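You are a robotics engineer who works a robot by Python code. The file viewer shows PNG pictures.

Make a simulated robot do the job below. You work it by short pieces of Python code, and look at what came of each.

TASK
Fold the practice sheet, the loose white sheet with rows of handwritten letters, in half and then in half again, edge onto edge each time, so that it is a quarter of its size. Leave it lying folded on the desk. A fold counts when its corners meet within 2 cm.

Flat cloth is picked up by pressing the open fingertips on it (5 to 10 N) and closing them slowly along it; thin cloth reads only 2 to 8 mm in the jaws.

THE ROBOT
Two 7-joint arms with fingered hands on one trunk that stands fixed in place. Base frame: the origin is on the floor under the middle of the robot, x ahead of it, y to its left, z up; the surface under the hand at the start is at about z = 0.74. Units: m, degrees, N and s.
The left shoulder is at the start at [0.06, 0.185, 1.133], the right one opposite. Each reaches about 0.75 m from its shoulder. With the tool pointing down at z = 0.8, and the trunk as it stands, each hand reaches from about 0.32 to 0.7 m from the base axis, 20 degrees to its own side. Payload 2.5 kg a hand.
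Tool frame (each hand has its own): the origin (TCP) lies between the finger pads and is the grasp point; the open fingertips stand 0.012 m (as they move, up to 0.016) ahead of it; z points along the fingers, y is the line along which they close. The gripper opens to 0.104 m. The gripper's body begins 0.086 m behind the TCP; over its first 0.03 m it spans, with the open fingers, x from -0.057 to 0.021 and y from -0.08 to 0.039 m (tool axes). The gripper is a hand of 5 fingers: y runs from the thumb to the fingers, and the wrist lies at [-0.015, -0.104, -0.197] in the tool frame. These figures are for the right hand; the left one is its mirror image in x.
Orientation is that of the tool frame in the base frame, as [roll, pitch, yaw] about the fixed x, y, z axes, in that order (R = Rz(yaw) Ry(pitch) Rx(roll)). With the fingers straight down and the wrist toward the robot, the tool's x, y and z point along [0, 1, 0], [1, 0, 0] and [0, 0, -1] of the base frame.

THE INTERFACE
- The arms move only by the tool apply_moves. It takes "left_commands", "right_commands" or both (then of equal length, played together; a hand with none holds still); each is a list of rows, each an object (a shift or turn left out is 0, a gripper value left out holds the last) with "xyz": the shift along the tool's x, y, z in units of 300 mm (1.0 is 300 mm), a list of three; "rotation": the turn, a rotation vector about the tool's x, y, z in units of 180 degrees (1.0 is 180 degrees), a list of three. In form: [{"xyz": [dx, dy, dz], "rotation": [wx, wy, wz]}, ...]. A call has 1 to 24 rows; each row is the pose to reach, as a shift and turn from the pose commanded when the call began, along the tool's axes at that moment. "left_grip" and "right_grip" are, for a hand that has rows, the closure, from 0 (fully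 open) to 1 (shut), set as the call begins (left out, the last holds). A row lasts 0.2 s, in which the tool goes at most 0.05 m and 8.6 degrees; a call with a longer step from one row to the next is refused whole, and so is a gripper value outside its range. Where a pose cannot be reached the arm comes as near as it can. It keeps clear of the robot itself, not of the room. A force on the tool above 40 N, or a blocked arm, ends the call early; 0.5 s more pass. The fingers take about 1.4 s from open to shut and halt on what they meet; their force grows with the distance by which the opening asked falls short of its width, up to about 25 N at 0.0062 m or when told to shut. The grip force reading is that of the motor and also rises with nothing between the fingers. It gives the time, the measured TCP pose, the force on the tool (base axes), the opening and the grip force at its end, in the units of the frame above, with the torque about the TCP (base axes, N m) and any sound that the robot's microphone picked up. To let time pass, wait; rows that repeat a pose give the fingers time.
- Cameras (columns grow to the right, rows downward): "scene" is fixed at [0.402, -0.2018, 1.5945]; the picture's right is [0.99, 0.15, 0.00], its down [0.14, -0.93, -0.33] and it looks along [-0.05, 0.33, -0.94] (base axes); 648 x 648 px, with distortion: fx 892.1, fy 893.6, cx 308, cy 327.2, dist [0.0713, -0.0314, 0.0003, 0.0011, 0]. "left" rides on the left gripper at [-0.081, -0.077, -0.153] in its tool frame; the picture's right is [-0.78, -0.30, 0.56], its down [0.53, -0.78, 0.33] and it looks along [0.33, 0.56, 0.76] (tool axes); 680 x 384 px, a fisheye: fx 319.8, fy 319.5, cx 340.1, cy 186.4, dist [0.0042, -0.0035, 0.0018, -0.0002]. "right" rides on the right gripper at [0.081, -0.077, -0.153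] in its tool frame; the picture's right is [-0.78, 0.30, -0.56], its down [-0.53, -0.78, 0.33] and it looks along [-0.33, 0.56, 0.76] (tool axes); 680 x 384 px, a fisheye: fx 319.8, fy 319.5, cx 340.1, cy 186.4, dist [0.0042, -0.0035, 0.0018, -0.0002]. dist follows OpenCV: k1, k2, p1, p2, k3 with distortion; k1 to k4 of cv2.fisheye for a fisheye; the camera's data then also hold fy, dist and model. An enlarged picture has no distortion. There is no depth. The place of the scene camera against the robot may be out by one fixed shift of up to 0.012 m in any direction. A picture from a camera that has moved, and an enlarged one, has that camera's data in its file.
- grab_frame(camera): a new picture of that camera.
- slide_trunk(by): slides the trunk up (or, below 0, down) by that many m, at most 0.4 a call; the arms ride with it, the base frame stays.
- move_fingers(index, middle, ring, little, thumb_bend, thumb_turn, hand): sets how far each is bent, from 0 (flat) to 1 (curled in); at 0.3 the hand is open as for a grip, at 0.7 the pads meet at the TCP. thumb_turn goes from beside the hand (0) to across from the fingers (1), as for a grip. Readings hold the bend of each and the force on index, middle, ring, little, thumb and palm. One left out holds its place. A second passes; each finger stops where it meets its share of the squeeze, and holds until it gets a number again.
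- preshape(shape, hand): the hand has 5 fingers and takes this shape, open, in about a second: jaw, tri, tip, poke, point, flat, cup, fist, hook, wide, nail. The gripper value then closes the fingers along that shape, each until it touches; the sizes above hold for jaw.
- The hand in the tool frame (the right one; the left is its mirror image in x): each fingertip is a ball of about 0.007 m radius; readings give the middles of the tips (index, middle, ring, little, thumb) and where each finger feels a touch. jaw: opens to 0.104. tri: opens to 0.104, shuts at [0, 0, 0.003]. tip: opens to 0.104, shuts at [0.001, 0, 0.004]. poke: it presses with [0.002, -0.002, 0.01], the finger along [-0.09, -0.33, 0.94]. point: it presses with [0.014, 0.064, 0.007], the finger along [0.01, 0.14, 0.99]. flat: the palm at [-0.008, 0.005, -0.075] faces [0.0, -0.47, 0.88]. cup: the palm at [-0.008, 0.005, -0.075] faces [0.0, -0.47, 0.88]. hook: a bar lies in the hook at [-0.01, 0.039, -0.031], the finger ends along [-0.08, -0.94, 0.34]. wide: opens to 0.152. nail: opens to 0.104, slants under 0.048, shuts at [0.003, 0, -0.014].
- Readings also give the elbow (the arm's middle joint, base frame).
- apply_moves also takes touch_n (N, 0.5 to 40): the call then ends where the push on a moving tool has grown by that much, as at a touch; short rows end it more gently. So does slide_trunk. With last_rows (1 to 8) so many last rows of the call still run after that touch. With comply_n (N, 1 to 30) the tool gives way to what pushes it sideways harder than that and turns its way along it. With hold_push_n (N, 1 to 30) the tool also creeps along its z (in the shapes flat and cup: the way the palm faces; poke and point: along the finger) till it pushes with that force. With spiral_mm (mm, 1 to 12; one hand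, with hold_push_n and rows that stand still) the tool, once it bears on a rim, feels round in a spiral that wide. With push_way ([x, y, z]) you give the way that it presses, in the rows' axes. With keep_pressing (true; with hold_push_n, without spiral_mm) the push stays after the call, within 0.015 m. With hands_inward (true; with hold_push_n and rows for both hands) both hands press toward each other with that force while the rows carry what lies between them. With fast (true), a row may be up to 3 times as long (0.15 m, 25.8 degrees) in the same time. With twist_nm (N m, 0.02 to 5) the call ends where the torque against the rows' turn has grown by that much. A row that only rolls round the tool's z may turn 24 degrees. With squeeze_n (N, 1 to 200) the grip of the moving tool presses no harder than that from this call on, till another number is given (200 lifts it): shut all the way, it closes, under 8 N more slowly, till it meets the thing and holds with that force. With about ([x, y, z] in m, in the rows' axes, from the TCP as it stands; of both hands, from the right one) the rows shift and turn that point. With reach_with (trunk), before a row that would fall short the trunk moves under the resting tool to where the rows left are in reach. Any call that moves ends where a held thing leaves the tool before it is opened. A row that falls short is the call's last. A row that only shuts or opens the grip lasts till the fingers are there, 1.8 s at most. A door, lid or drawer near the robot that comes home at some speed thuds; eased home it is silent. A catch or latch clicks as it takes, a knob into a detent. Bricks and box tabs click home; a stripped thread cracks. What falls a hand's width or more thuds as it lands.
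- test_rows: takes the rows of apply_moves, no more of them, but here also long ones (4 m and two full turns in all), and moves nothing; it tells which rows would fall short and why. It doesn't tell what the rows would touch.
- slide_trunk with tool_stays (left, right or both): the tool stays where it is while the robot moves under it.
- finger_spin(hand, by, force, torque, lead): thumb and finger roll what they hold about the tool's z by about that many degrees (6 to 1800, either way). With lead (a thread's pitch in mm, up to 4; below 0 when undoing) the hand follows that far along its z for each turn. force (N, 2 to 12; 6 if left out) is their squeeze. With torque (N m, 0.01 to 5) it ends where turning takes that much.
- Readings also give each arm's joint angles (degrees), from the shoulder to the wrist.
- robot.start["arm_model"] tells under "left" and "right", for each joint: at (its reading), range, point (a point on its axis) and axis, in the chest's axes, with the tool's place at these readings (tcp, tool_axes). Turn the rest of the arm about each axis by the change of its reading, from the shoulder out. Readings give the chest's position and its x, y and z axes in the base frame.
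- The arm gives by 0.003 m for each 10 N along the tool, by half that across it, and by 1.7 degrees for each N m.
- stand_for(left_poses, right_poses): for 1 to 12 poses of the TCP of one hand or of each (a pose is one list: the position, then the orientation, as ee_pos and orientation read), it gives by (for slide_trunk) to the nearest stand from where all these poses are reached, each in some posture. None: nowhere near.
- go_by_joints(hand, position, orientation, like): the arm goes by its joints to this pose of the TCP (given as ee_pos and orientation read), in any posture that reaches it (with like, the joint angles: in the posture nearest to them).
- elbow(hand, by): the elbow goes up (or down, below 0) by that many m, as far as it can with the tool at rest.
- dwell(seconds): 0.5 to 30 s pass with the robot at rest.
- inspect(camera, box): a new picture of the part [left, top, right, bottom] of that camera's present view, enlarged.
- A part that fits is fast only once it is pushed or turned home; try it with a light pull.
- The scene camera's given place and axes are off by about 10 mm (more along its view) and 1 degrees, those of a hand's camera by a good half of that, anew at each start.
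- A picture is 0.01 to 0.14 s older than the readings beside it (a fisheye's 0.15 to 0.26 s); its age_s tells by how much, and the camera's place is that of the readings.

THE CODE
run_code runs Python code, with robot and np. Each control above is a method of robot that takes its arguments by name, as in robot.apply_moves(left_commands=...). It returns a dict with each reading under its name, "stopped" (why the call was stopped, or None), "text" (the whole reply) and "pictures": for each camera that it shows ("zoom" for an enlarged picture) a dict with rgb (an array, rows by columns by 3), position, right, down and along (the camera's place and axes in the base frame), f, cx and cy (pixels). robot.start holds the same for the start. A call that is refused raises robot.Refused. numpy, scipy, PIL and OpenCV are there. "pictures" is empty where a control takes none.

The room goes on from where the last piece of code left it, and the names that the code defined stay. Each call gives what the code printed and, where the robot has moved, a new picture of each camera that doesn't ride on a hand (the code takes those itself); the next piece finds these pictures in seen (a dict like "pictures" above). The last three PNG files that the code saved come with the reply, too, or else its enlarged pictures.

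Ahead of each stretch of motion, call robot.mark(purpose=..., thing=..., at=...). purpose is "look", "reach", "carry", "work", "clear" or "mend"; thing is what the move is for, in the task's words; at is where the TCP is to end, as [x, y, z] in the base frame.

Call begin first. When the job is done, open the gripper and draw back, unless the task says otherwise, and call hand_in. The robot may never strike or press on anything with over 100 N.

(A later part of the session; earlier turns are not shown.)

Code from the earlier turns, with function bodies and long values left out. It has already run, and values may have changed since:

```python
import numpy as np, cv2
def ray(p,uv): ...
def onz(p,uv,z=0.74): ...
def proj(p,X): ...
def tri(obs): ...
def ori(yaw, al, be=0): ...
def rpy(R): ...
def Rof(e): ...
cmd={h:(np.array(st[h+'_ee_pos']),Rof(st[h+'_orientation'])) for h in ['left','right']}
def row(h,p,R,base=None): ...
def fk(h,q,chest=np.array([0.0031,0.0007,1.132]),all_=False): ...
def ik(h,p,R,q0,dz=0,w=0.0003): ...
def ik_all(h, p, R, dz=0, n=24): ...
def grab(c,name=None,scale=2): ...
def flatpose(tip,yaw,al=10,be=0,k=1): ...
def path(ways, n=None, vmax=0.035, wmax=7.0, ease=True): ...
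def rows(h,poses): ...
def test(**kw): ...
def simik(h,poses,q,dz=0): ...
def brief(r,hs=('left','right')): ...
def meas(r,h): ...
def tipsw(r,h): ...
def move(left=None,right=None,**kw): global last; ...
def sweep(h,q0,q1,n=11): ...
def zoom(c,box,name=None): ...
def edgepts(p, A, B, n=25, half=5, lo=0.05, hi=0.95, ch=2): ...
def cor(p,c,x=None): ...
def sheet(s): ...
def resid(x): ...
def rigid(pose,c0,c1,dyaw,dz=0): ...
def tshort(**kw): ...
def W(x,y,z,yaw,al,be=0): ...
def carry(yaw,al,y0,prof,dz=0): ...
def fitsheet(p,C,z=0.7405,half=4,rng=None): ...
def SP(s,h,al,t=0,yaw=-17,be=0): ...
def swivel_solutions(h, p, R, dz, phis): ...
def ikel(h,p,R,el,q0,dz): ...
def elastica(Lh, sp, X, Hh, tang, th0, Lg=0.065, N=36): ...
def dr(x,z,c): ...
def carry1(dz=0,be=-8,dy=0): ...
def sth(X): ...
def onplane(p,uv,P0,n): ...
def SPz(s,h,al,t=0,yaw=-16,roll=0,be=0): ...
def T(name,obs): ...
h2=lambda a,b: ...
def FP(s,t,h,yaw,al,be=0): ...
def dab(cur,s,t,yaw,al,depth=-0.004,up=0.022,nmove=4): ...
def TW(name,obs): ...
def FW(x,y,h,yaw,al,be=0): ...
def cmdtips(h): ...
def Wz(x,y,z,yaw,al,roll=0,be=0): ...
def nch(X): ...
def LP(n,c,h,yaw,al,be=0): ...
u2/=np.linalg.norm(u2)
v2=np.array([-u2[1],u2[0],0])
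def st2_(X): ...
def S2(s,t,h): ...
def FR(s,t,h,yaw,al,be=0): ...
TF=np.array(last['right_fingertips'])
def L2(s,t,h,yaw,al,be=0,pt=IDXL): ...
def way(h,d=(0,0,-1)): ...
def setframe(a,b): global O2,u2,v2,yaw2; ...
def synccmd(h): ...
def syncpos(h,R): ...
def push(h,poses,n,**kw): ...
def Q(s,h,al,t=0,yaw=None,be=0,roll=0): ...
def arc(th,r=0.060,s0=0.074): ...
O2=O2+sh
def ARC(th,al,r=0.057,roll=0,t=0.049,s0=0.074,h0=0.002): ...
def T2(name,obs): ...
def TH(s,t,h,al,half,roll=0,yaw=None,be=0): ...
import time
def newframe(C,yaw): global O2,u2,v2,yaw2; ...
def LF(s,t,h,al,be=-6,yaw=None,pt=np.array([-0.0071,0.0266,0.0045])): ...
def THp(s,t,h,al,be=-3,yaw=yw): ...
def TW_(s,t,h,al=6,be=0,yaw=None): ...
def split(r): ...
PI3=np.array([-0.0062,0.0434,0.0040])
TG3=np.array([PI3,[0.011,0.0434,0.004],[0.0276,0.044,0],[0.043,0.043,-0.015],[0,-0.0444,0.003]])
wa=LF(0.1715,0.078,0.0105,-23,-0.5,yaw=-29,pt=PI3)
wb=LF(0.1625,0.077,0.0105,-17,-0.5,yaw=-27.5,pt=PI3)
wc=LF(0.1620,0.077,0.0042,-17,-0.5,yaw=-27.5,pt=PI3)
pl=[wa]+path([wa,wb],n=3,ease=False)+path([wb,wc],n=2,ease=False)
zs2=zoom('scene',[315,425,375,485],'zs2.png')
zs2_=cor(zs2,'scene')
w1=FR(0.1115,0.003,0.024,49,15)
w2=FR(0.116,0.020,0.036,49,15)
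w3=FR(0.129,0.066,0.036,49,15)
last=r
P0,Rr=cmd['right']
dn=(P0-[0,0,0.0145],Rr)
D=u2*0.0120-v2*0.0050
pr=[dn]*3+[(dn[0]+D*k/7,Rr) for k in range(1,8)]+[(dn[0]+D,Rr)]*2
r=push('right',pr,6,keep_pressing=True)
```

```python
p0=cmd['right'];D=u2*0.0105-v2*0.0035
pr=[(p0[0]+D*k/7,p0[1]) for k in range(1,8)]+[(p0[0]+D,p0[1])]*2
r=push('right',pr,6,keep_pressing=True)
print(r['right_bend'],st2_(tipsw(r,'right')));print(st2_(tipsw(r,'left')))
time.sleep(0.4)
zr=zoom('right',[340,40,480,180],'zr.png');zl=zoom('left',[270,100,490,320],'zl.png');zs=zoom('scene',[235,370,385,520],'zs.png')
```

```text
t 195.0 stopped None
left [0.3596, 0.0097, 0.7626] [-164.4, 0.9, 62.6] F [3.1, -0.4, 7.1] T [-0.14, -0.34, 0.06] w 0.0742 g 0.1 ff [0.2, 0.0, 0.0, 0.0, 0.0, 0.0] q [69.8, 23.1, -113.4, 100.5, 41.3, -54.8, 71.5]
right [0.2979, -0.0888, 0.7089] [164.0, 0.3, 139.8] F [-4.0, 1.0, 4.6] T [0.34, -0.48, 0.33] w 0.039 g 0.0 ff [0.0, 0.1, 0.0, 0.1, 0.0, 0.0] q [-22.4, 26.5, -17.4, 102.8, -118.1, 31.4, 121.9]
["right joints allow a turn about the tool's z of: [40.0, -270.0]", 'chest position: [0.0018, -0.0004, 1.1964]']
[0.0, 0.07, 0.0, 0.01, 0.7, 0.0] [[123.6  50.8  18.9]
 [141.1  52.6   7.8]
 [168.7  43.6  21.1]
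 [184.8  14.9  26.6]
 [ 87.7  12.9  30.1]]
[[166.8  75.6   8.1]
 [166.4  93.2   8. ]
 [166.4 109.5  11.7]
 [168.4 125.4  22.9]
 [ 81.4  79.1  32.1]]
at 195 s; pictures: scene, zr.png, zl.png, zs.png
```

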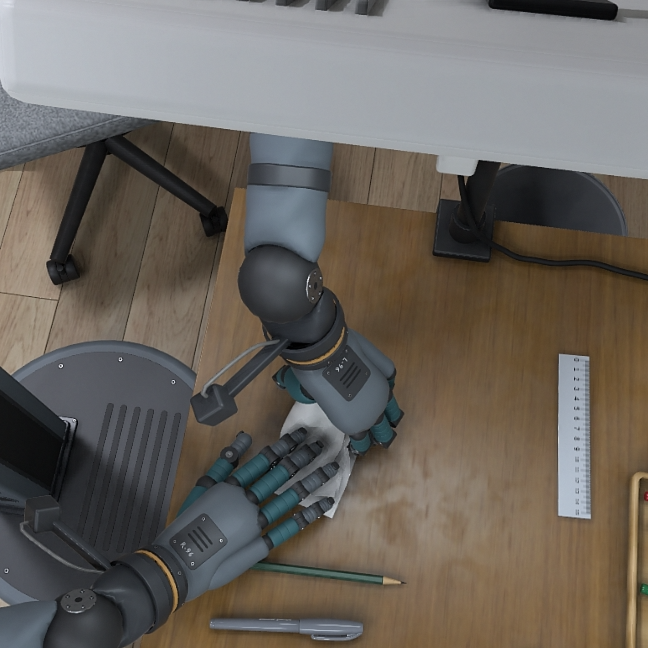

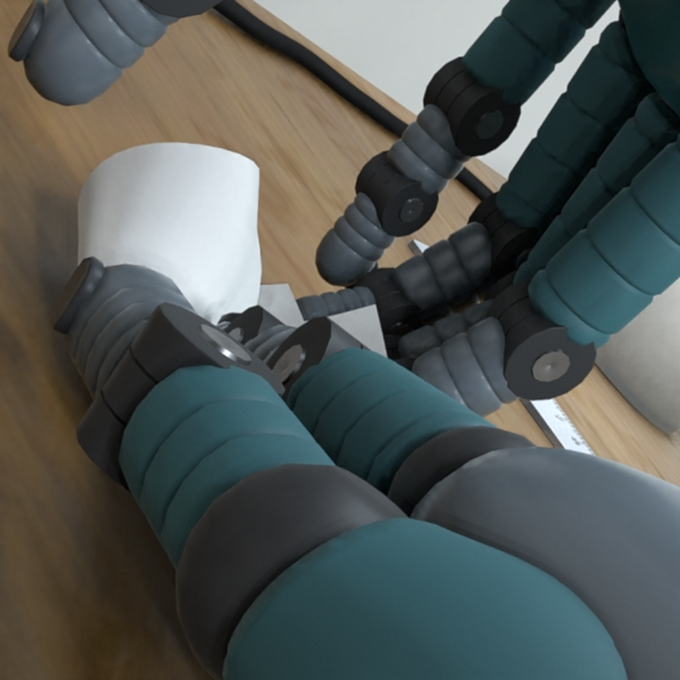

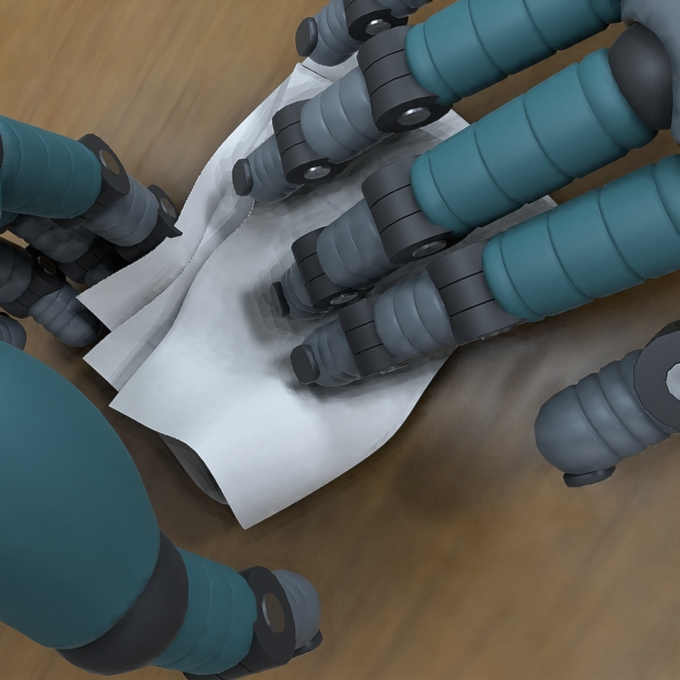

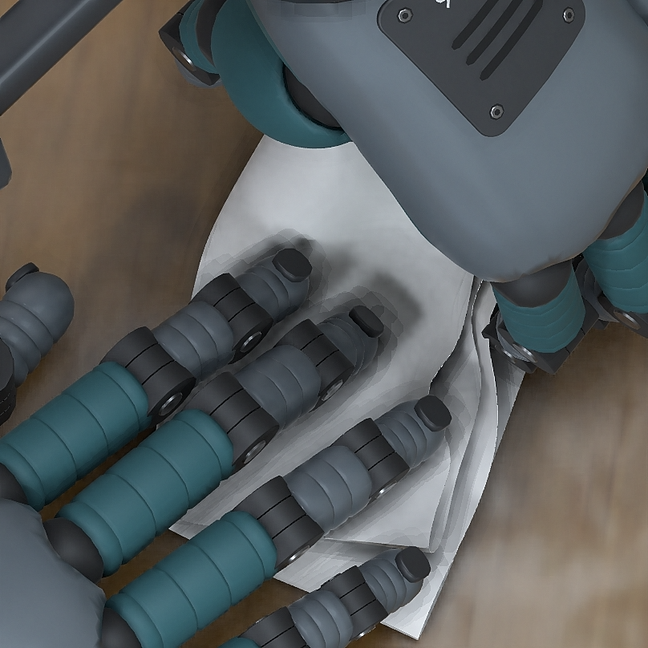

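```python
P0,Rr=cmd['right']
w1=(P0-u2*0.010+v2*0.002+[0,0,0.016],Rr);w2=(P0-u2*0.020-v2*0.030+[0,0,0.036],Rr);w3=(P0-u2*0.028-v2*0.105+[0,0,0.050],ori(55,15))
pr=path([cmd['right'],w1,w2,w3],n=9)
print(tshort(right=pr))
robot.mark(purpose='clear',thing='practice sheet',at=list(map(float,w3[0])))
r=move(right=pr)
print(st2_(tipsw(r,'right')));print(st2_(tipsw(r,'left')))
time.sleep(0.5)
r6=grab('right','rr.png');zl=zoom('left',[270,100,490,320],'zl.png');zs=zoom('scene',[235,370,385,520],'zs.png')
```

```text
every row is in reach
t 197.9 stopped None
left [0.3595, 0.0096, 0.7625] [-164.2, 0.5, 62.5] F [0.4, 0.5, 8.6] T [-0.11, -0.39, 0.05] w 0.0736 g 0.0 ff [0.0, 0.1, 0.1, 0.1, 0.0, 0.1] q [69.9, 23.1, -113.4, 100.7, 41.3, -55.2, 71.5]
right [0.2232, -0.1677, 0.7551] [165.2, 0.0, 144.9] F [-0.1, 0.0, 0.1] T [0.01, 0.03, 0.01] w 0.039 g 0.1 ff [0.1, 0.0, 0.1, 0.0, 0.1, 0.0] q [-45.4, 46.8, -3.8, 116.4, -89.8, 28.0, 104.1]
["right joints allow a turn about the tool's z of: [60.0, -240.0]", 'chest position: [0.0018, -0.0009, 1.1949]']
[[ 90.1 -53.6  63.4]
 [113.2 -55.1  46.7]
 [135.7 -56.8  65.3]
 [154.3 -83.8  71.2]
 [ 57.8 -94.3  75.6]]
[[164.9  75.8   7.8]
 [166.3  93.1   7.8]
 [166.4 109.4  11.6]
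 [168.4 125.2  22.9]
 [ 81.4  79.   32.2]]
at 198 s; pictures: scene, rr.png, zl.png, zs.png
```

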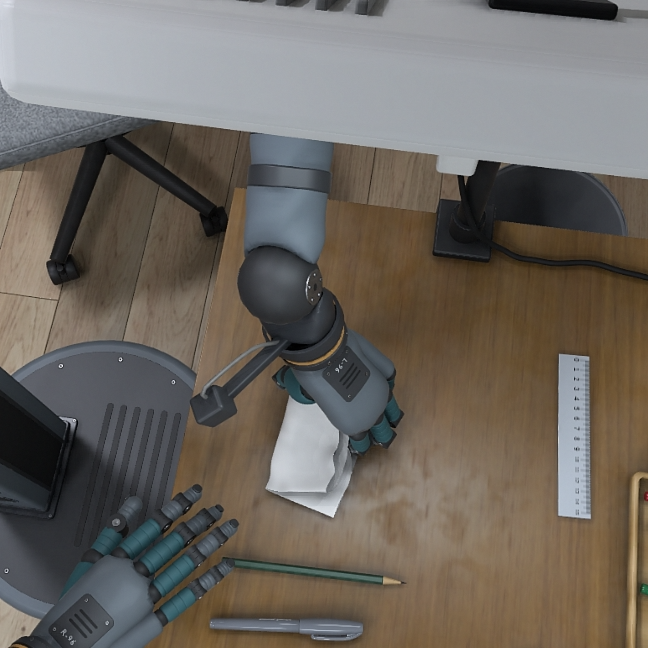

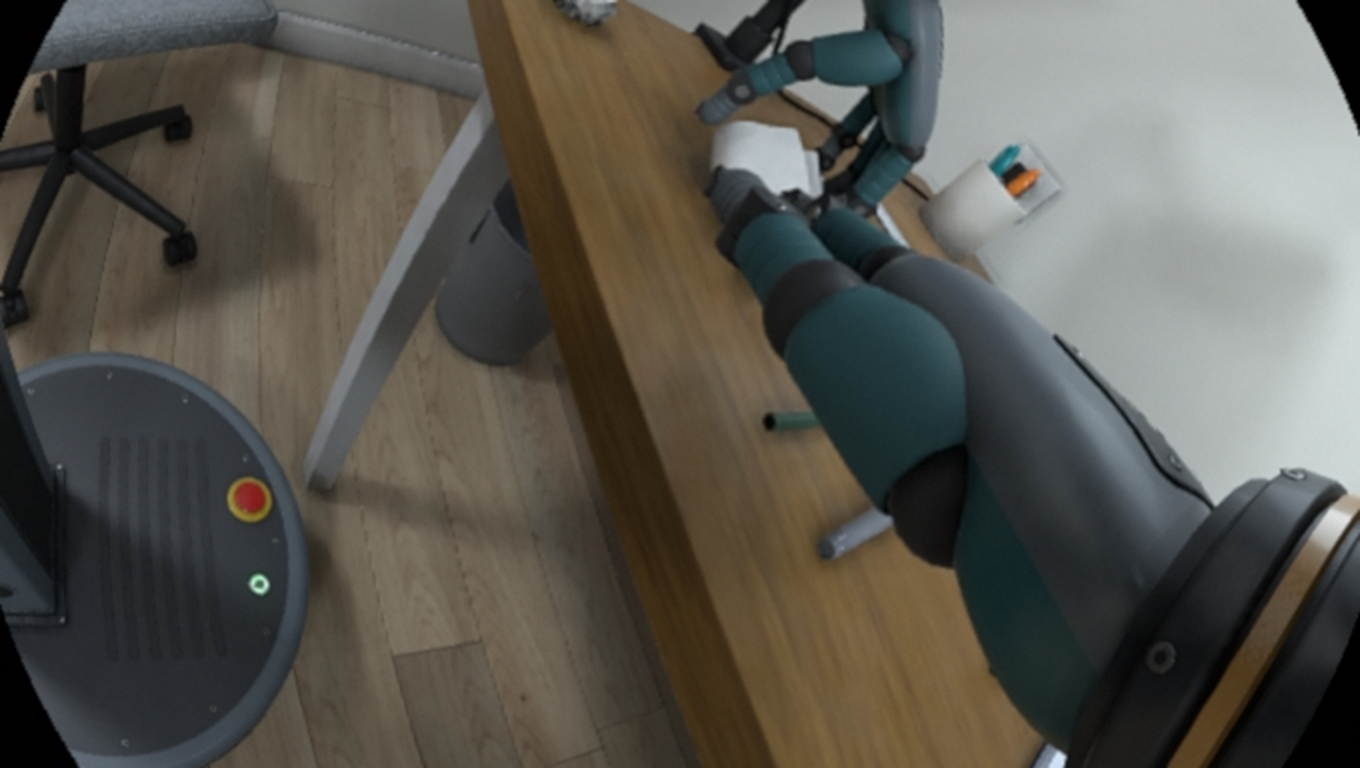

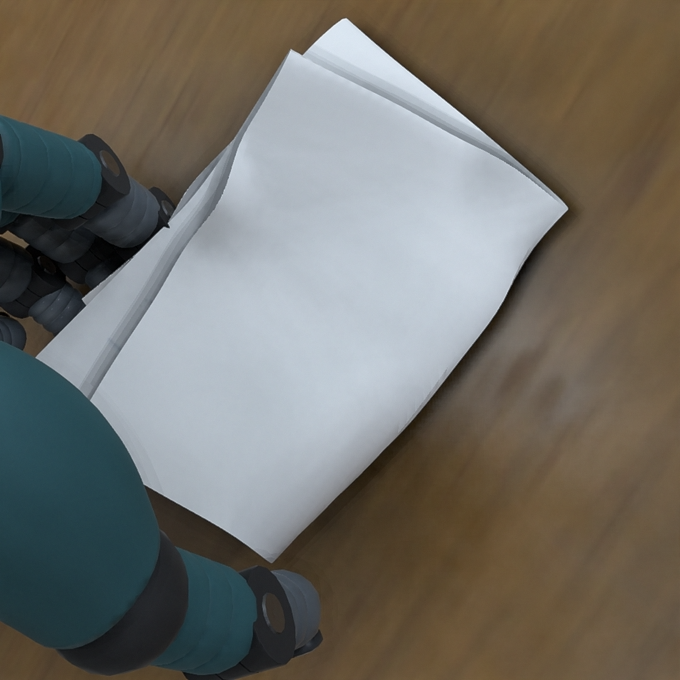

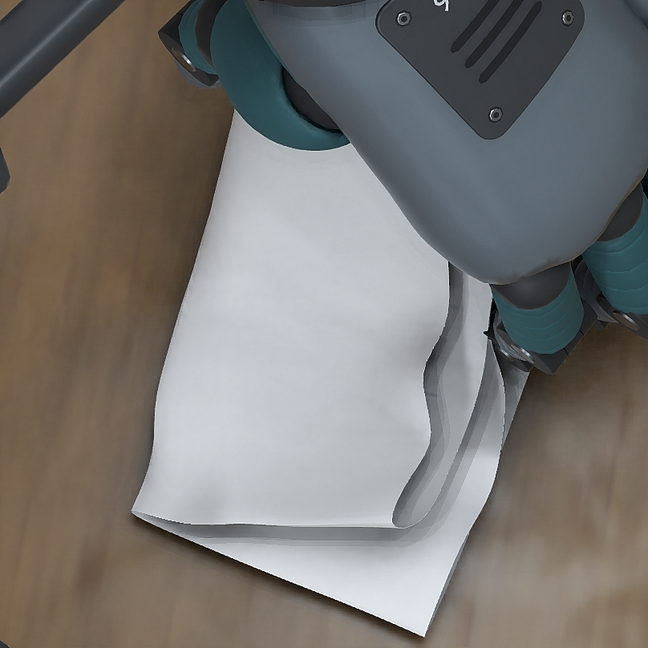

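```python
zl_,zs_=cor(zl,'left'),cor(zs,'scene')
T2('top right',[(zl_,(292,50)),(zs_,(397,526))]);T2('low right',[(zl_,(346,18)),(zs_,(426,636))]);T2('hinge right',[(zl_,(568,209)),(zs_,(132,513))])
wa=LF(0.165,0.077,0.0125,-20,-0.5,yaw=-27.5,pt=PI3);wb=LF(0.180,0.079,0.016,-28,-0.5,yaw=-27.5,pt=PI3);wc=LF(0.200,0.085,0.045,-28,-0.5,yaw=-27.5,pt=PI3);wd=LF(0.225,0.100,0.095,-18,-0.5,yaw=-27.5,pt=PI3)
pl=path([cmd['left'],wa,wb,wc,wd],n=10)
print(tshort(left=pl))
for P,R in pl: print(st2_(P+TG3@R.T)[[0,4]].tolist())
robot.mark(purpose='clear',thing='practice sheet',at=list(map(float,wd[0])))
r=move(left=pl)
if r['stopped']:
    syncpos('left',meas(r,'left')[1]);r=move(left=path([cmd['left'],wc,wd],n=6))
time.sleep(0.6)
l6=grab('left','ll.png');zr=zoom('right',[340,40,440,140],'zr.png');zs=zoom('scene',[245,370,395,520],'zs.png')
```

```text
top right [180.6  22.   38.9] [0.4 0.4]
low right [196.8  11.5   6. ] [0.4 0.4]
hinge right [129.2  -7.3   6. ] [0.1 0.1]
every row is in reach
[[164.0, 77.0, 11.1], [81.3, 80.5, 40.8]]
[[167.5, 77.2, 13.7], [86.3, 80.8, 47.4]]
[[172.9, 77.7, 14.0], [93.7, 81.5, 52.2]]
[[179.6, 78.9, 15.8], [102.3, 82.8, 57.7]]
[[188.3, 80.9, 25.7], [111.9, 84.8, 69.1]]
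[[198.0, 84.1, 41.6], [121.1, 88.0, 84.1]]
[[206.4, 88.3, 56.3], [127.8, 92.1, 95.9]]
[[214.0, 92.3, 70.7], [133.5, 96.0, 106.1]]
[[220.2, 96.3, 83.8], [138.1, 99.9, 115.2]]
[[225.0, 100.0, 95.0], [141.6, 103.5, 123.0]]
t 200.9 stopped None
left [0.4248, 0.0007, 0.8507] [-162.4, 0.6, 62.4] F [0.1, -0.7, -0.3] T [0.02, -0.01, 0.0] w 0.0735 g 0.1 ff [0.0, 0.1, 0.0, 0.1, 0.1, 0.0] q [82.3, 21.0, -106.8, 94.2, 64.4, -58.5, 55.4]
right [0.2234, -0.1685, 0.7563] [165.2, 0.0, 144.9] F [-0.9, -0.4, -0.4] T [-0.01, -0.03, 0.03] w 0.039 g 0.1 ff [0.1, 0.0, 0.0, 0.0, 0.1, 0.1] q [-45.5, 46.8, -3.8, 116.6, -90.0, 27.9, 104.3]
["left joints allow a turn about the tool's z of: [90.0, -100.0]", 'chest position: [0.0036, -0.0003, 1.1949]']
at 201 s; pictures: scene, ll.png, zr.png, zs.png
```

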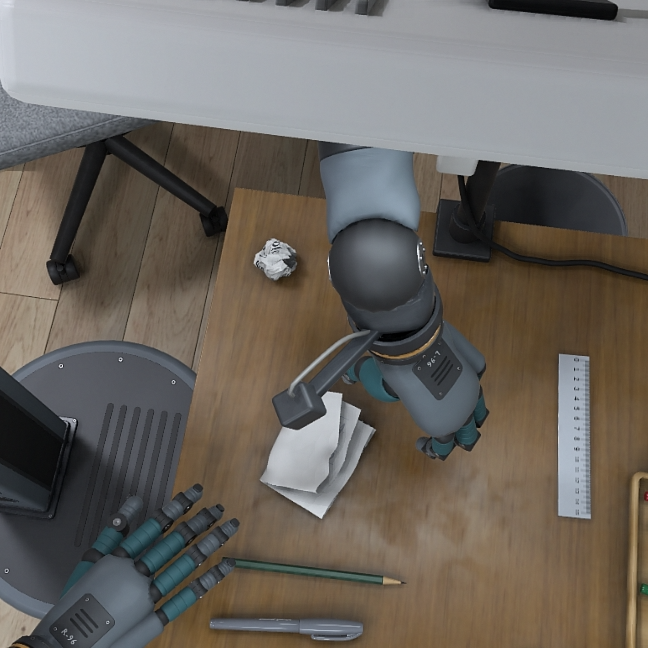

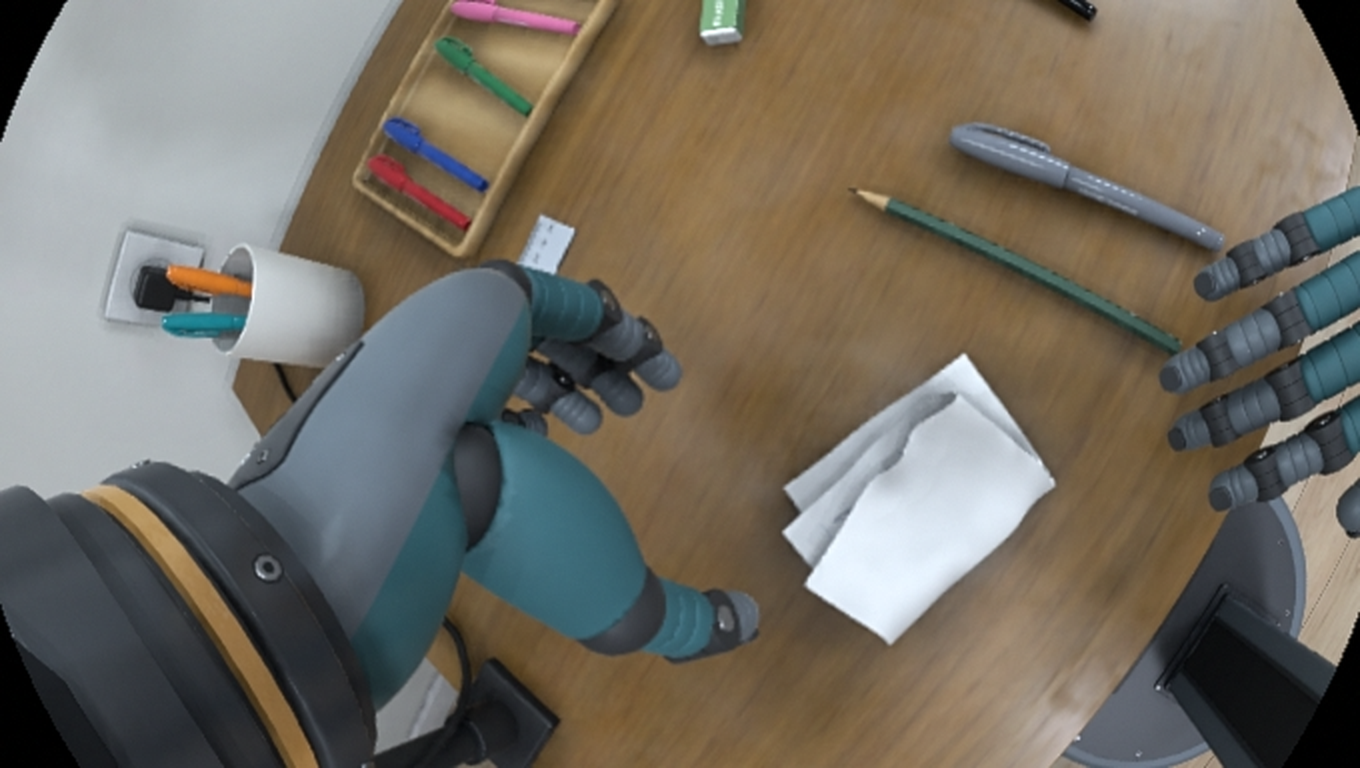

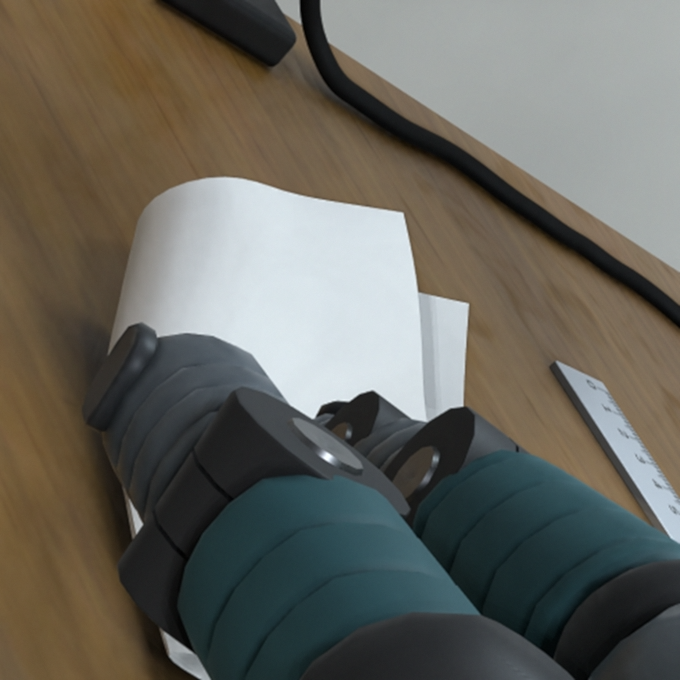

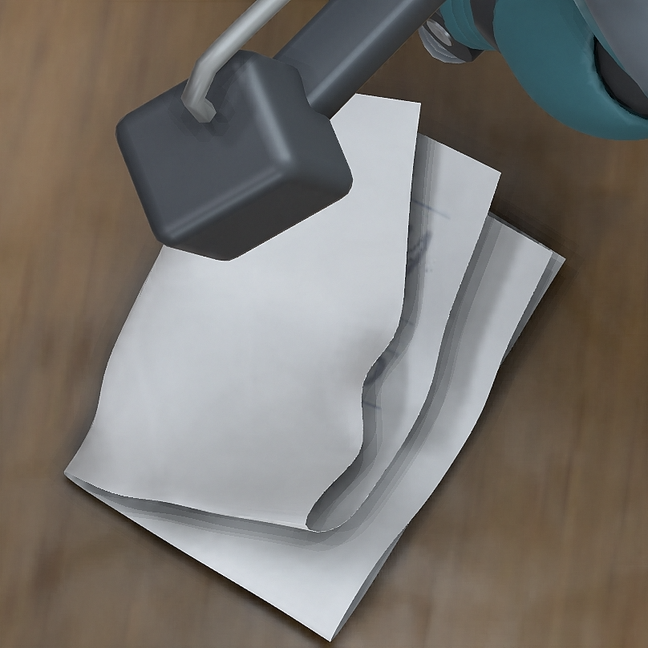

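```python
zl=zoom('left',[380,170,540,330],'zl.png');zl_,zs_,zr_=cor(zl,'left'),cor(zs,'scene'),cor(zr,'right')
```

```text
at 201 s; pictures: zl.png
```

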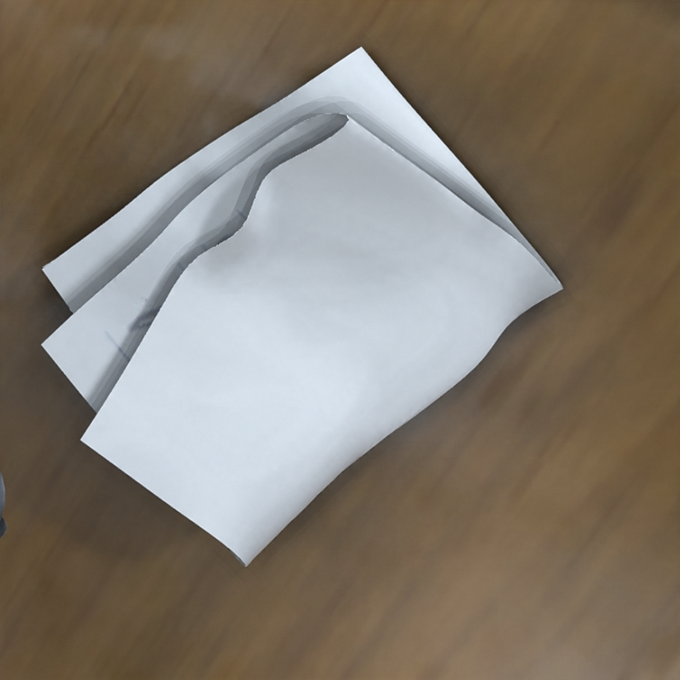

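```python
A=T2('low right',[(zl_,(361,46)),(zs_,(332,642))]);H=T2('hinge right',[(zl_,(563,289)),(zs_,(64,473))])
A=onz(zs_,(332,642),O2[2]+0.002)[0];H=onz(zs_,(64,473),O2[2]+0.002)[0];d=A-H;print(np.linalg.norm(d),np.degrees(np.arctan2(d[1],d[0])))
newframe(A,np.degrees(np.arctan2(d[1],d[0])));print('S5',O2,yaw2)
T2('low right',[(zl_,(361,46)),(zs_,(332,642))]);T2('hinge right',[(zl_,(563,289)),(zs_,(64,473)),(zr_,(170,660))])
T2('top right',[(zl_,(349,117)),(zs_,(308,529))])
T2('L4 left',[(zl_,(80,439)),(zs_,(420,102)),(zr_,(404,212))]);T2('L3 left',[(zl_,(41,345)),(zs_,(501,173)),(zr_,(470,303))]);T2('L2 left',[(zl_,(42,269)),(zs_,(553,252))]);print('L1',st2_(onz(zs_,(566,259),O2[2]+0.001)))
T2('hinge left',[(zl_,(245,566)),(zr_,(150,203))])
T2('L4 kink',[(zl_,(247,215)),(zs_,(363,380))]);T2('L4 kink2',[(zl_,(188,265)),(zs_,(400,322))]);T2('L4 k0',[(zl_,(265,175)),(zs_,(361,450))])
print('hinge',[st2_(onz(zs_,uv,O2[2]+hh))[0].tolist() for uv,hh in [((93,425),.003),((105,365),.005),((135,300),.007),((162,247),.009)]])
print('hinge l',[st2_(onz(zl_,uv,O2[2]+hh))[0].tolist() for uv,hh in [((510,325),.003),((470,372),.005),((400,428),.007),((330,483),.010)]])
```

```text
low right [189.1   3.6   8.2] [0.2 0.2]
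hinge right [119.1  -3.6   4.7] [0. 0.]
0.07044965268437808 -23.143775489883264
S5 [ 0.2121 -0.0173  0.7392] -23.143775489883264
low right [180.4  -0.8   8.2] [0.2 0.2]
hinge right [109.9  -0.3   4.5] [0.  0.  0.1]
top right [166.1  12.9  39.5] [0. 0.]
L4 left [139.1 102.8  51. ] [0.8 0.2 0.6]
L3 left [161.4  99.6  46.8] [0.4 0.3 0.6]
L2 left [178.2  95.8  22.8] [0.3 0.3]
L1 [[179.7 101.5   1. ]]
hinge left [95.9 93.4 27. ] [0.5 0.5]
L4 kink [160.7  42.5  56.5] [0.8 0.8]
L4 kink2 [158.9  61.9  35.3] [0.3 0.3]
L4 k0 [166.1  35.   30.1] [0.3 0.3]
hinge [[109.3, 12.4, 3.0], [104.5, 24.9, 5.0], [102.5, 40.6, 7.0], [101.4, 53.8, 9.0]]
hinge l [[108.7, 13.6, 3.0], [104.6, 27.2, 5.0], [101.9, 47.8, 7.0], [99.5, 68.7, 10.0]]
at 201 s; pictures: none, as the robot has not moved
```

```python
for yw_ in (85,97,105):
    ps=[FR(0.192,0.002,0.045,yw_,12),FR(0.170,0.040,0.02,yw_,12),FR(0.170,0.040,0.0,yw_,12)]
    print(yw_,tshort(right=ps),st2_(ps[2][0]+TF@ps[2][1].T).tolist())
PI2=np.array([-0.0062,0.047,0.0038]);TG4=np.array([PI2,[0.011,0.047,0.004],[0.0276,0.0477,0],[0.043,0.046,-0.016],[0,-0.048,0.003]])
ps=[LF(0.128,0.088,0.07,-14,4,yaw=-12,pt=PI2),LF(0.143,0.091,0.008,-14,4,yaw=-12,pt=PI2),LF(0.166,0.084,0.008,-14,4,yaw=-24,pt=PI2),LF(0.166,0.084,0.008,0,4,yaw=-24,pt=PI2)]
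print(tshort(left=ps))
for P,R in ps: print(np.round(P,3),st2_(P+TG4@R.T)[[0,1,4]].tolist())
```

```text
85 every row is in reach [[151.8, 23.0, 2.0], [170.0, 40.0, 0.0], [193.5, 37.6, 1.1], [222.6, 21.1, 9.8], [138.5, -27.2, 15.2]]
97 every row is in reach [[155.7, 19.6, 2.0], [170.0, 40.0, 0.0], [193.5, 42.5, 1.1], [225.4, 32.4, 9.8], [153.1, -32.3, 15.2]]
105 every row is in reach [[158.7, 17.8, 2.0], [170.0, 40.0, 0.0], [192.9, 45.8, 1.1], [225.9, 40.2, 9.8], [163.3, -33.9, 15.2]]
every row is in reach
[0.322 0.028 0.825] [[128.0, 88.0, 70.0], [124.6, 104.8, 71.0], [36.9, 74.7, 94.1]]
[0.337 0.024 0.763] [[143.0, 91.0, 8.0], [139.6, 107.8, 9.0], [51.9, 77.7, 32.1]]
[0.359 0.018 0.763] [[166.0, 84.0, 8.0], [166.2, 101.2, 9.0], [74.1, 89.9, 32.1]]
[0.357 0.019 0.751] [[166.0, 84.0, 8.0], [166.3, 101.2, 9.0], [71.1, 91.5, 9.2]]
at 201 s; pictures: scene
```

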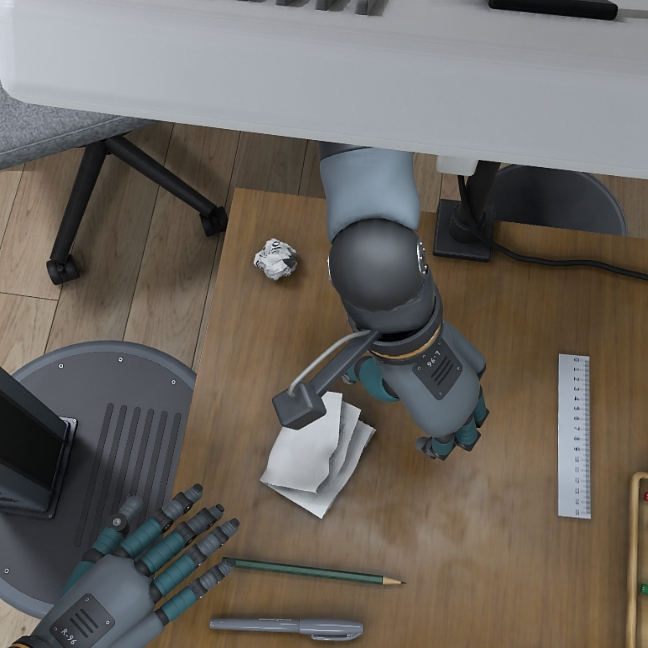

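```python
ps=grab('scene','s.png');pl=grab('left','l.png');pr=grab('right','r.png')
print(proj(ps,S2(0.14,0.05,0)) if True else '')
```

```text
[[293.5267 443.7244]]
at 201 s; pictures: s.png, l.png, r.png
```

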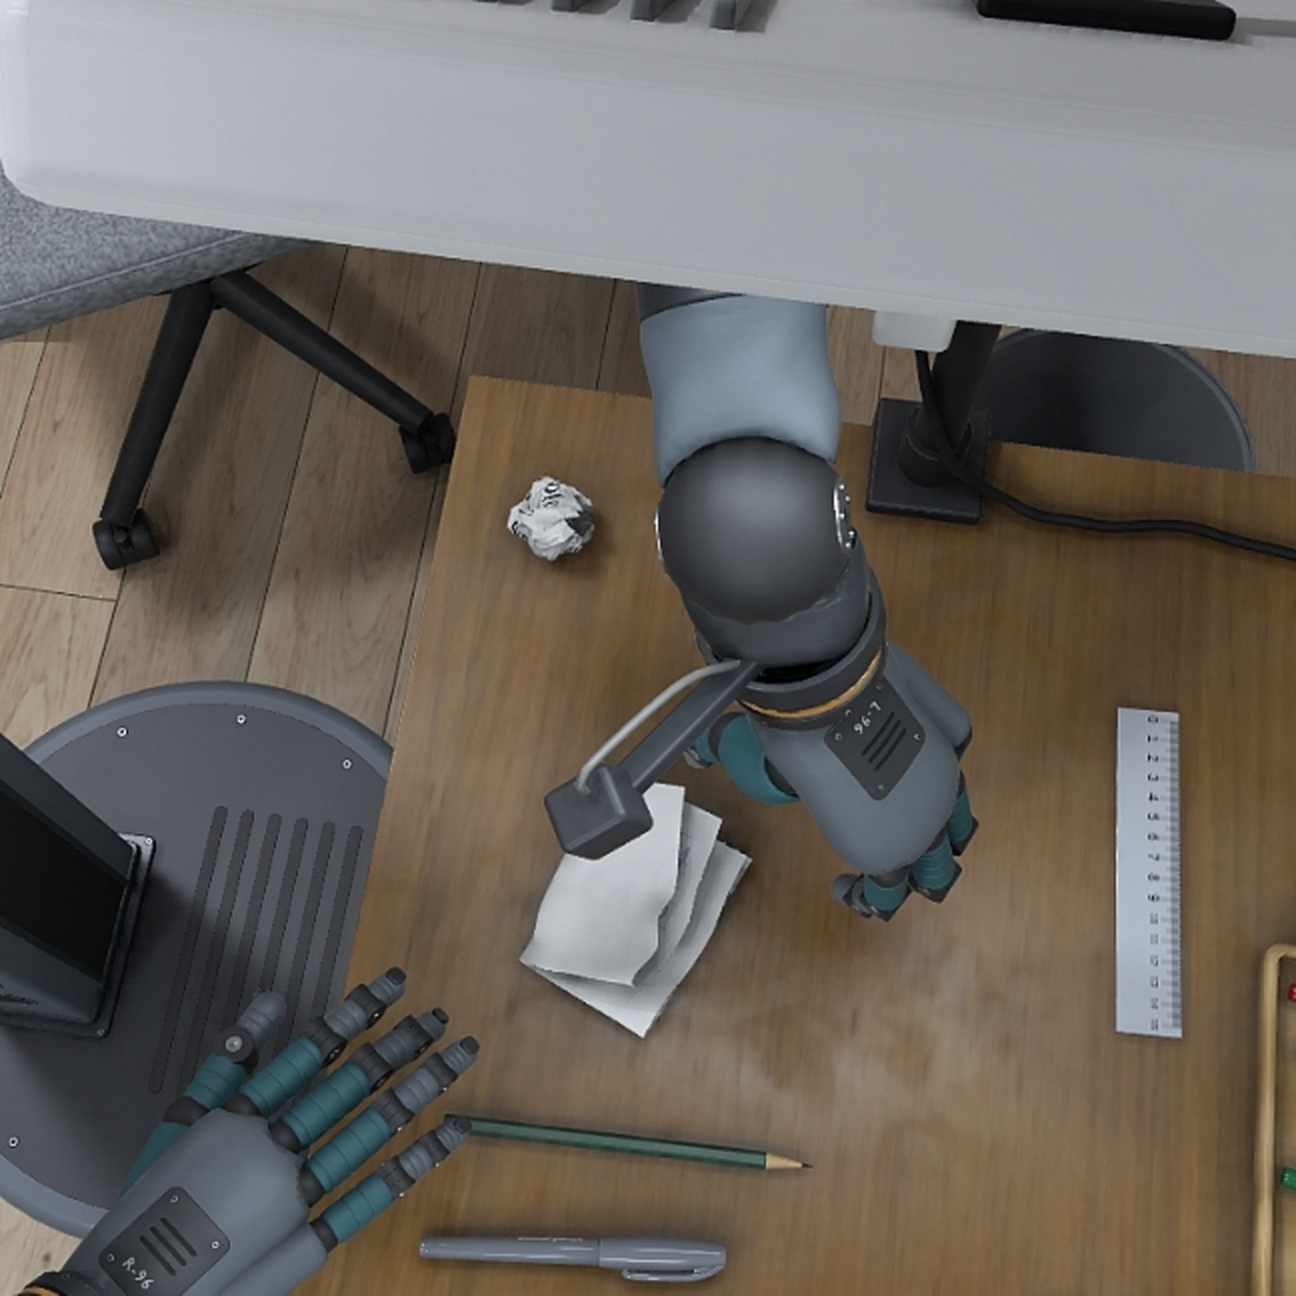

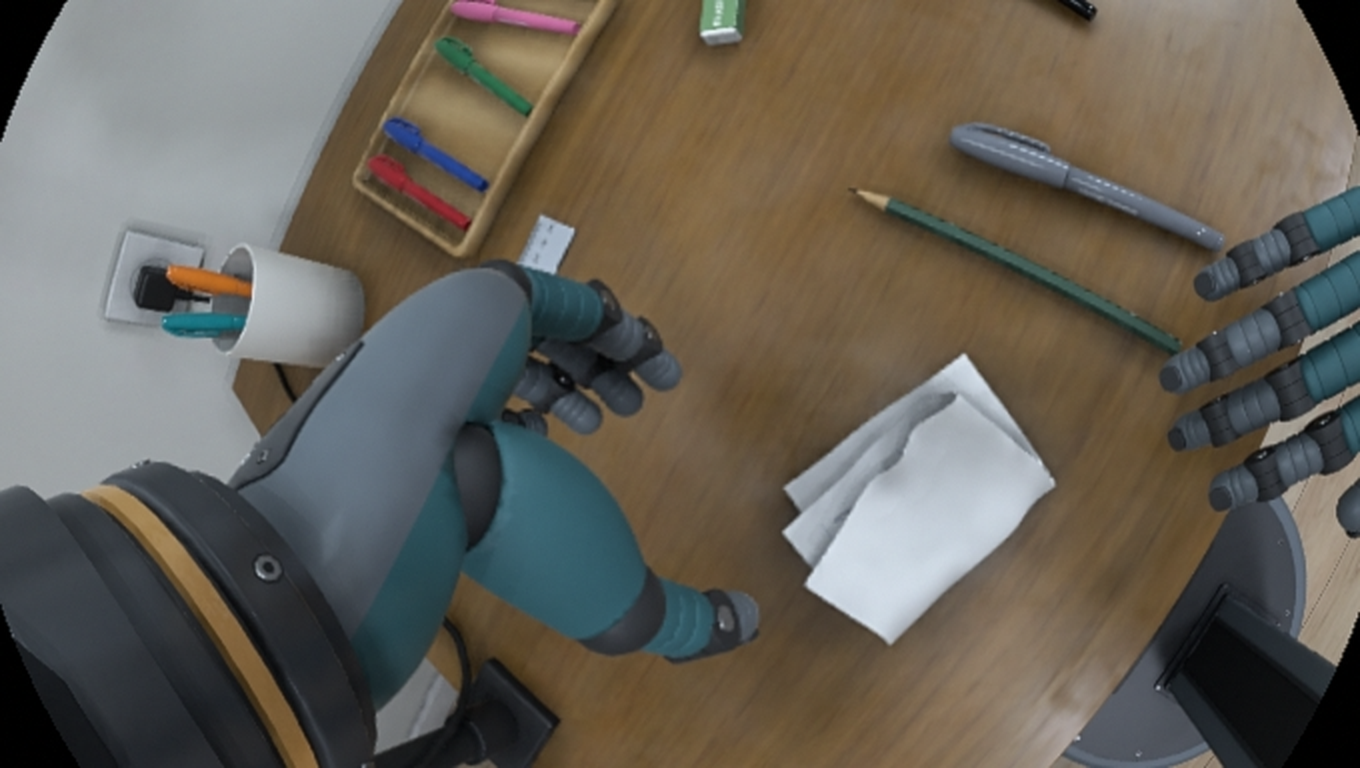

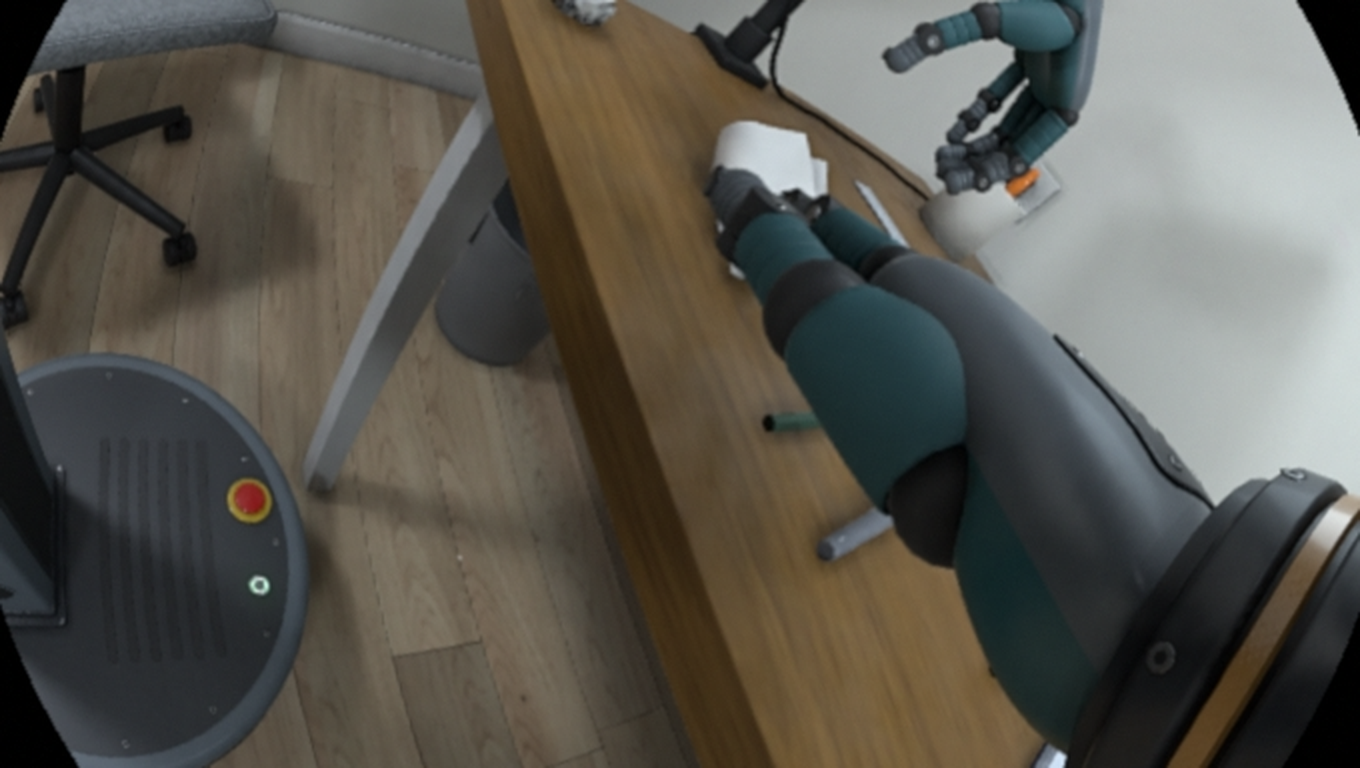

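```python
zs=zoom('scene',[240,375,400,535],'zs.png');zl=zoom('left',[370,160,545,335],'zl.png')
print(TF);print(PI2,TG4)
print({k:v for k,v in last.items() if k not in('text','pictures')})
```

```text
[[ 0.0117  0.0966 -0.0248]
 [-0.0109  0.1064 -0.0207]
 [-0.0325  0.0972 -0.0238]
 [-0.055   0.0748 -0.0374]
 [ 0.04    0.0567 -0.0468]]
[-0.0062  0.047   0.0038] [[-0.0062  0.047   0.0038]
 [ 0.011   0.047   0.004 ]
 [ 0.0276  0.0477  0.    ]
 [ 0.043   0.046  -0.016 ]
 [ 0.     -0.048   0.003 ]]
{'stopped': None, 'clock': 200.9, 'left_ee_pos': [0.4248, 0.0007, 0.8507], 'left_orientation': [-162.4, 0.6, 62.4], 'left_wrist_force': [0.1, -0.7, -0.3], 'left_wrist_torque': [0.02, -0.01, 0.0], 'left_width': 0.0735, 'left_grip_force': 0.1, 'left_shape': 'jaw', 'left_bend': [0.42, 0.42, 0.42, 0.43, 0.42, 0.99], 'left_finger forces': [0.0, 0.1, 0.0, 0.1, 0.1, 0.0], 'left_fingertips': [[-0.006, 0.0427, 0.0041], [0.0112, 0.0446, 0.0034], [0.0275, 0.0441, -0.0006], [0.0431, 0.0435, -0.0123], [-0.0001, -0.0442, 0.0033]], 'left_joint angles': [82.3, 21.0, -106.8, 94.2, 64.4, -58.5, 55.4], 'left_elbow': [0.3163, 0.2657, 1.1533], 'right_ee_pos': [0.2234, -0.1685, 0.7563], 'right_orientation': [165.2, 0.0, 144.9], 'right_wrist_force': [-0.9, -0.4, -0.4], 'right_wrist_torque': [-0.01, -0.03, 0.03], 'right_width': 0.039, 'right_grip_force': 0.1, 'right_shape': 'fingers', 'right_bend': [0.0, 0.1, 0.0, 0.01, 0.7, 0.0], 'right_finger forces': [0.1, 0.0, 0.0, 0.0, 0.1, 0.1], 'right_fingertips': [[0.0118, 0.0958, -0.0238], [-0.0113, 0.0923, -0.0075], [-0.0338, 0.0975, -0.0253], [-0.055, 0.0748, -0.0374], [0.04, 0.0567, -0.0468]], 'right_joint angles': [-45.5, 46.8, -3.8, 116.6, -90.0, 27.9, 104.3], 'right_elbow': [-0.0612, -0.3814, 1.0524], "left joints allow a turn about the tool's z of": [90.0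, -100.0], 'trunk travel left (down, up)': [-0.75, 0.1], 'chest position': [0.0036, -0.0003, 1.1949], 'chest axes': [[1.0, 0.0, -0.0024], [0.0, 1.0, 0.0011], [0.0024, -0.0011, 1.0]]}
at 201 s; pictures: zs.png, zl.png
```

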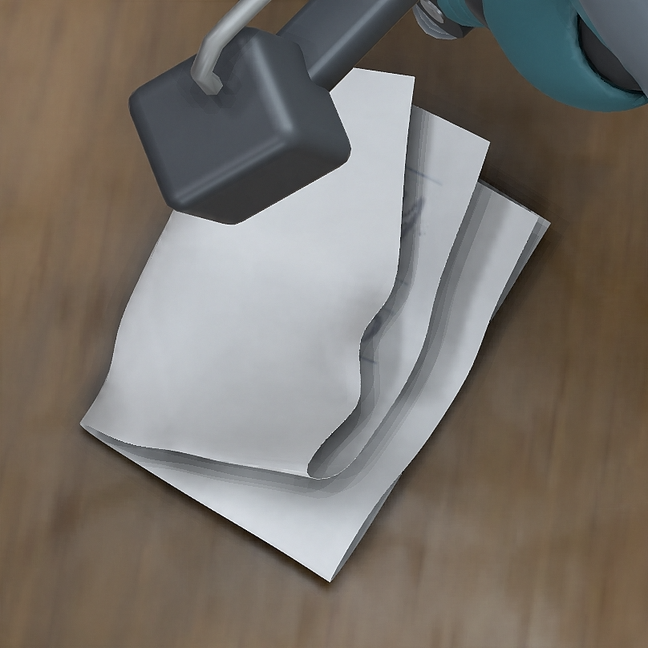

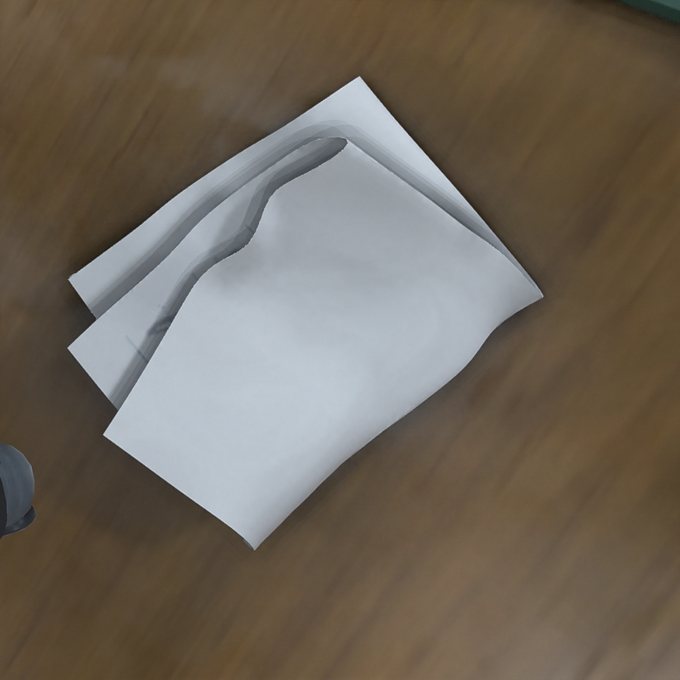

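```python
RA=FR(0.196,-0.005,0.022,97,12,-4)
Rmid=FR(0.150,-0.045,0.055,78,14,-2)
PR=path([cmd['right'],Rmid,RA],n=10)
LA=LF(0.128,0.088,0.078,-14,4,yaw=-12,pt=PI2)
Lmid=LF(0.170,0.086,0.098,-16,4,yaw=-19,pt=PI2)
PL=path([cmd['left'],Lmid,LA],n=10)
print(tshort(left=PL,right=PR))
for (p,R),(p2,R2) in zip(PR,PL):
    print(st2_(p+TF@R.T)[[0,1,3,4]].tolist(), st2_(p2+TG4@R2.T)[[0,4]].tolist())
RB=FR(0.176,0.030,0.020,97,12,-4);RC=FR(0.171,0.038,0.013,97,12,-4)
print(st2_(RC[0]+TF@RC[1].T), RC[0]+TF@RC[1].T)
```

```text
every row is in reach
[[83.4, -52.4, 65.5], [107.3, -45.3, 64.2], [145.7, -86.4, 72.4], [48.8, -91.9, 76.3]] [[221.7, 89.5, 95.2], [132.0, 100.7, 125.0]]
[[92.6, -57.6, 64.5], [116.0, -49.0, 63.3], [157.0, -87.3, 71.8], [60.7, -99.3, 75.2]] [[211.8, 88.4, 96.2], [121.7, 97.0, 125.6]]
[[103.1, -61.6, 62.7], [125.8, -51.2, 61.6], [169.6, -86.2, 70.6], [74.4, -105.6, 73.5]] [[200.8, 87.4, 96.9], [110.2, 93.2, 125.9]]
[[114.5, -63.2, 60.2], [136.2, -51.0, 59.3], [182.7, -82.3, 68.6], [89.4, -109.4, 70.9]] [[189.0, 86.7, 97.4], [98.2, 89.4, 125.9]]
[[125.9, -61.4, 57.1], [146.5, -47.3, 56.2], [195.4, -74.5, 66.1], [104.8, -109.5, 67.8]] [[177.0, 86.2, 97.8], [85.9, 85.7, 125.6]]
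[[137.0, -56.1, 52.9], [156.4, -40.3, 52.1], [207.3, -63.2, 62.6], [119.9, -105.8, 63.6]] [[165.2, 85.9, 97.8], [74.0, 82.4, 124.8]]
[[149.1, -49.6, 46.1], [167.1, -32.4, 45.5], [219.6, -51.0, 56.7], [135.9, -100.5, 56.9]] [[154.1, 86.1, 94.6], [62.8, 79.7, 120.8]]
[[161.1, -42.2, 38.0], [177.8, -23.7, 37.5], [231.4, -38.3, 49.3], [151.7, -93.9, 48.9]] [[144.1, 86.6, 89.3], [52.8, 77.5, 114.7]]
[[172.2, -33.9, 29.8], [187.7, -14.4, 29.3], [241.9, -25.4, 41.7], [166.0, -86.1, 40.9]] [[135.3, 87.2, 83.4], [44.1, 75.9, 108.1]]
[[181.6, -25.4, 22.4], [196.0, -5.0, 22.0], [250.7, -13.0, 34.8], [178.3, -77.8, 33.6]] [[128.0, 88.0, 78.0], [36.9, 74.7, 102.1]]
[[156.6  17.6  13.4]
 [171.   38.   13. ]
 [194.4  40.4  15.6]
 [225.7  30.   25.8]
 [153.3 -34.8  24.6]] [[ 0.363  -0.0627  0.7526]
 [ 0.3843 -0.0496  0.7522]
 [ 0.4068 -0.0565  0.7548]
 [ 0.4314 -0.0784  0.765 ]
 [ 0.3394 -0.1095  0.7638]]
at 201 s; pictures: scene
```

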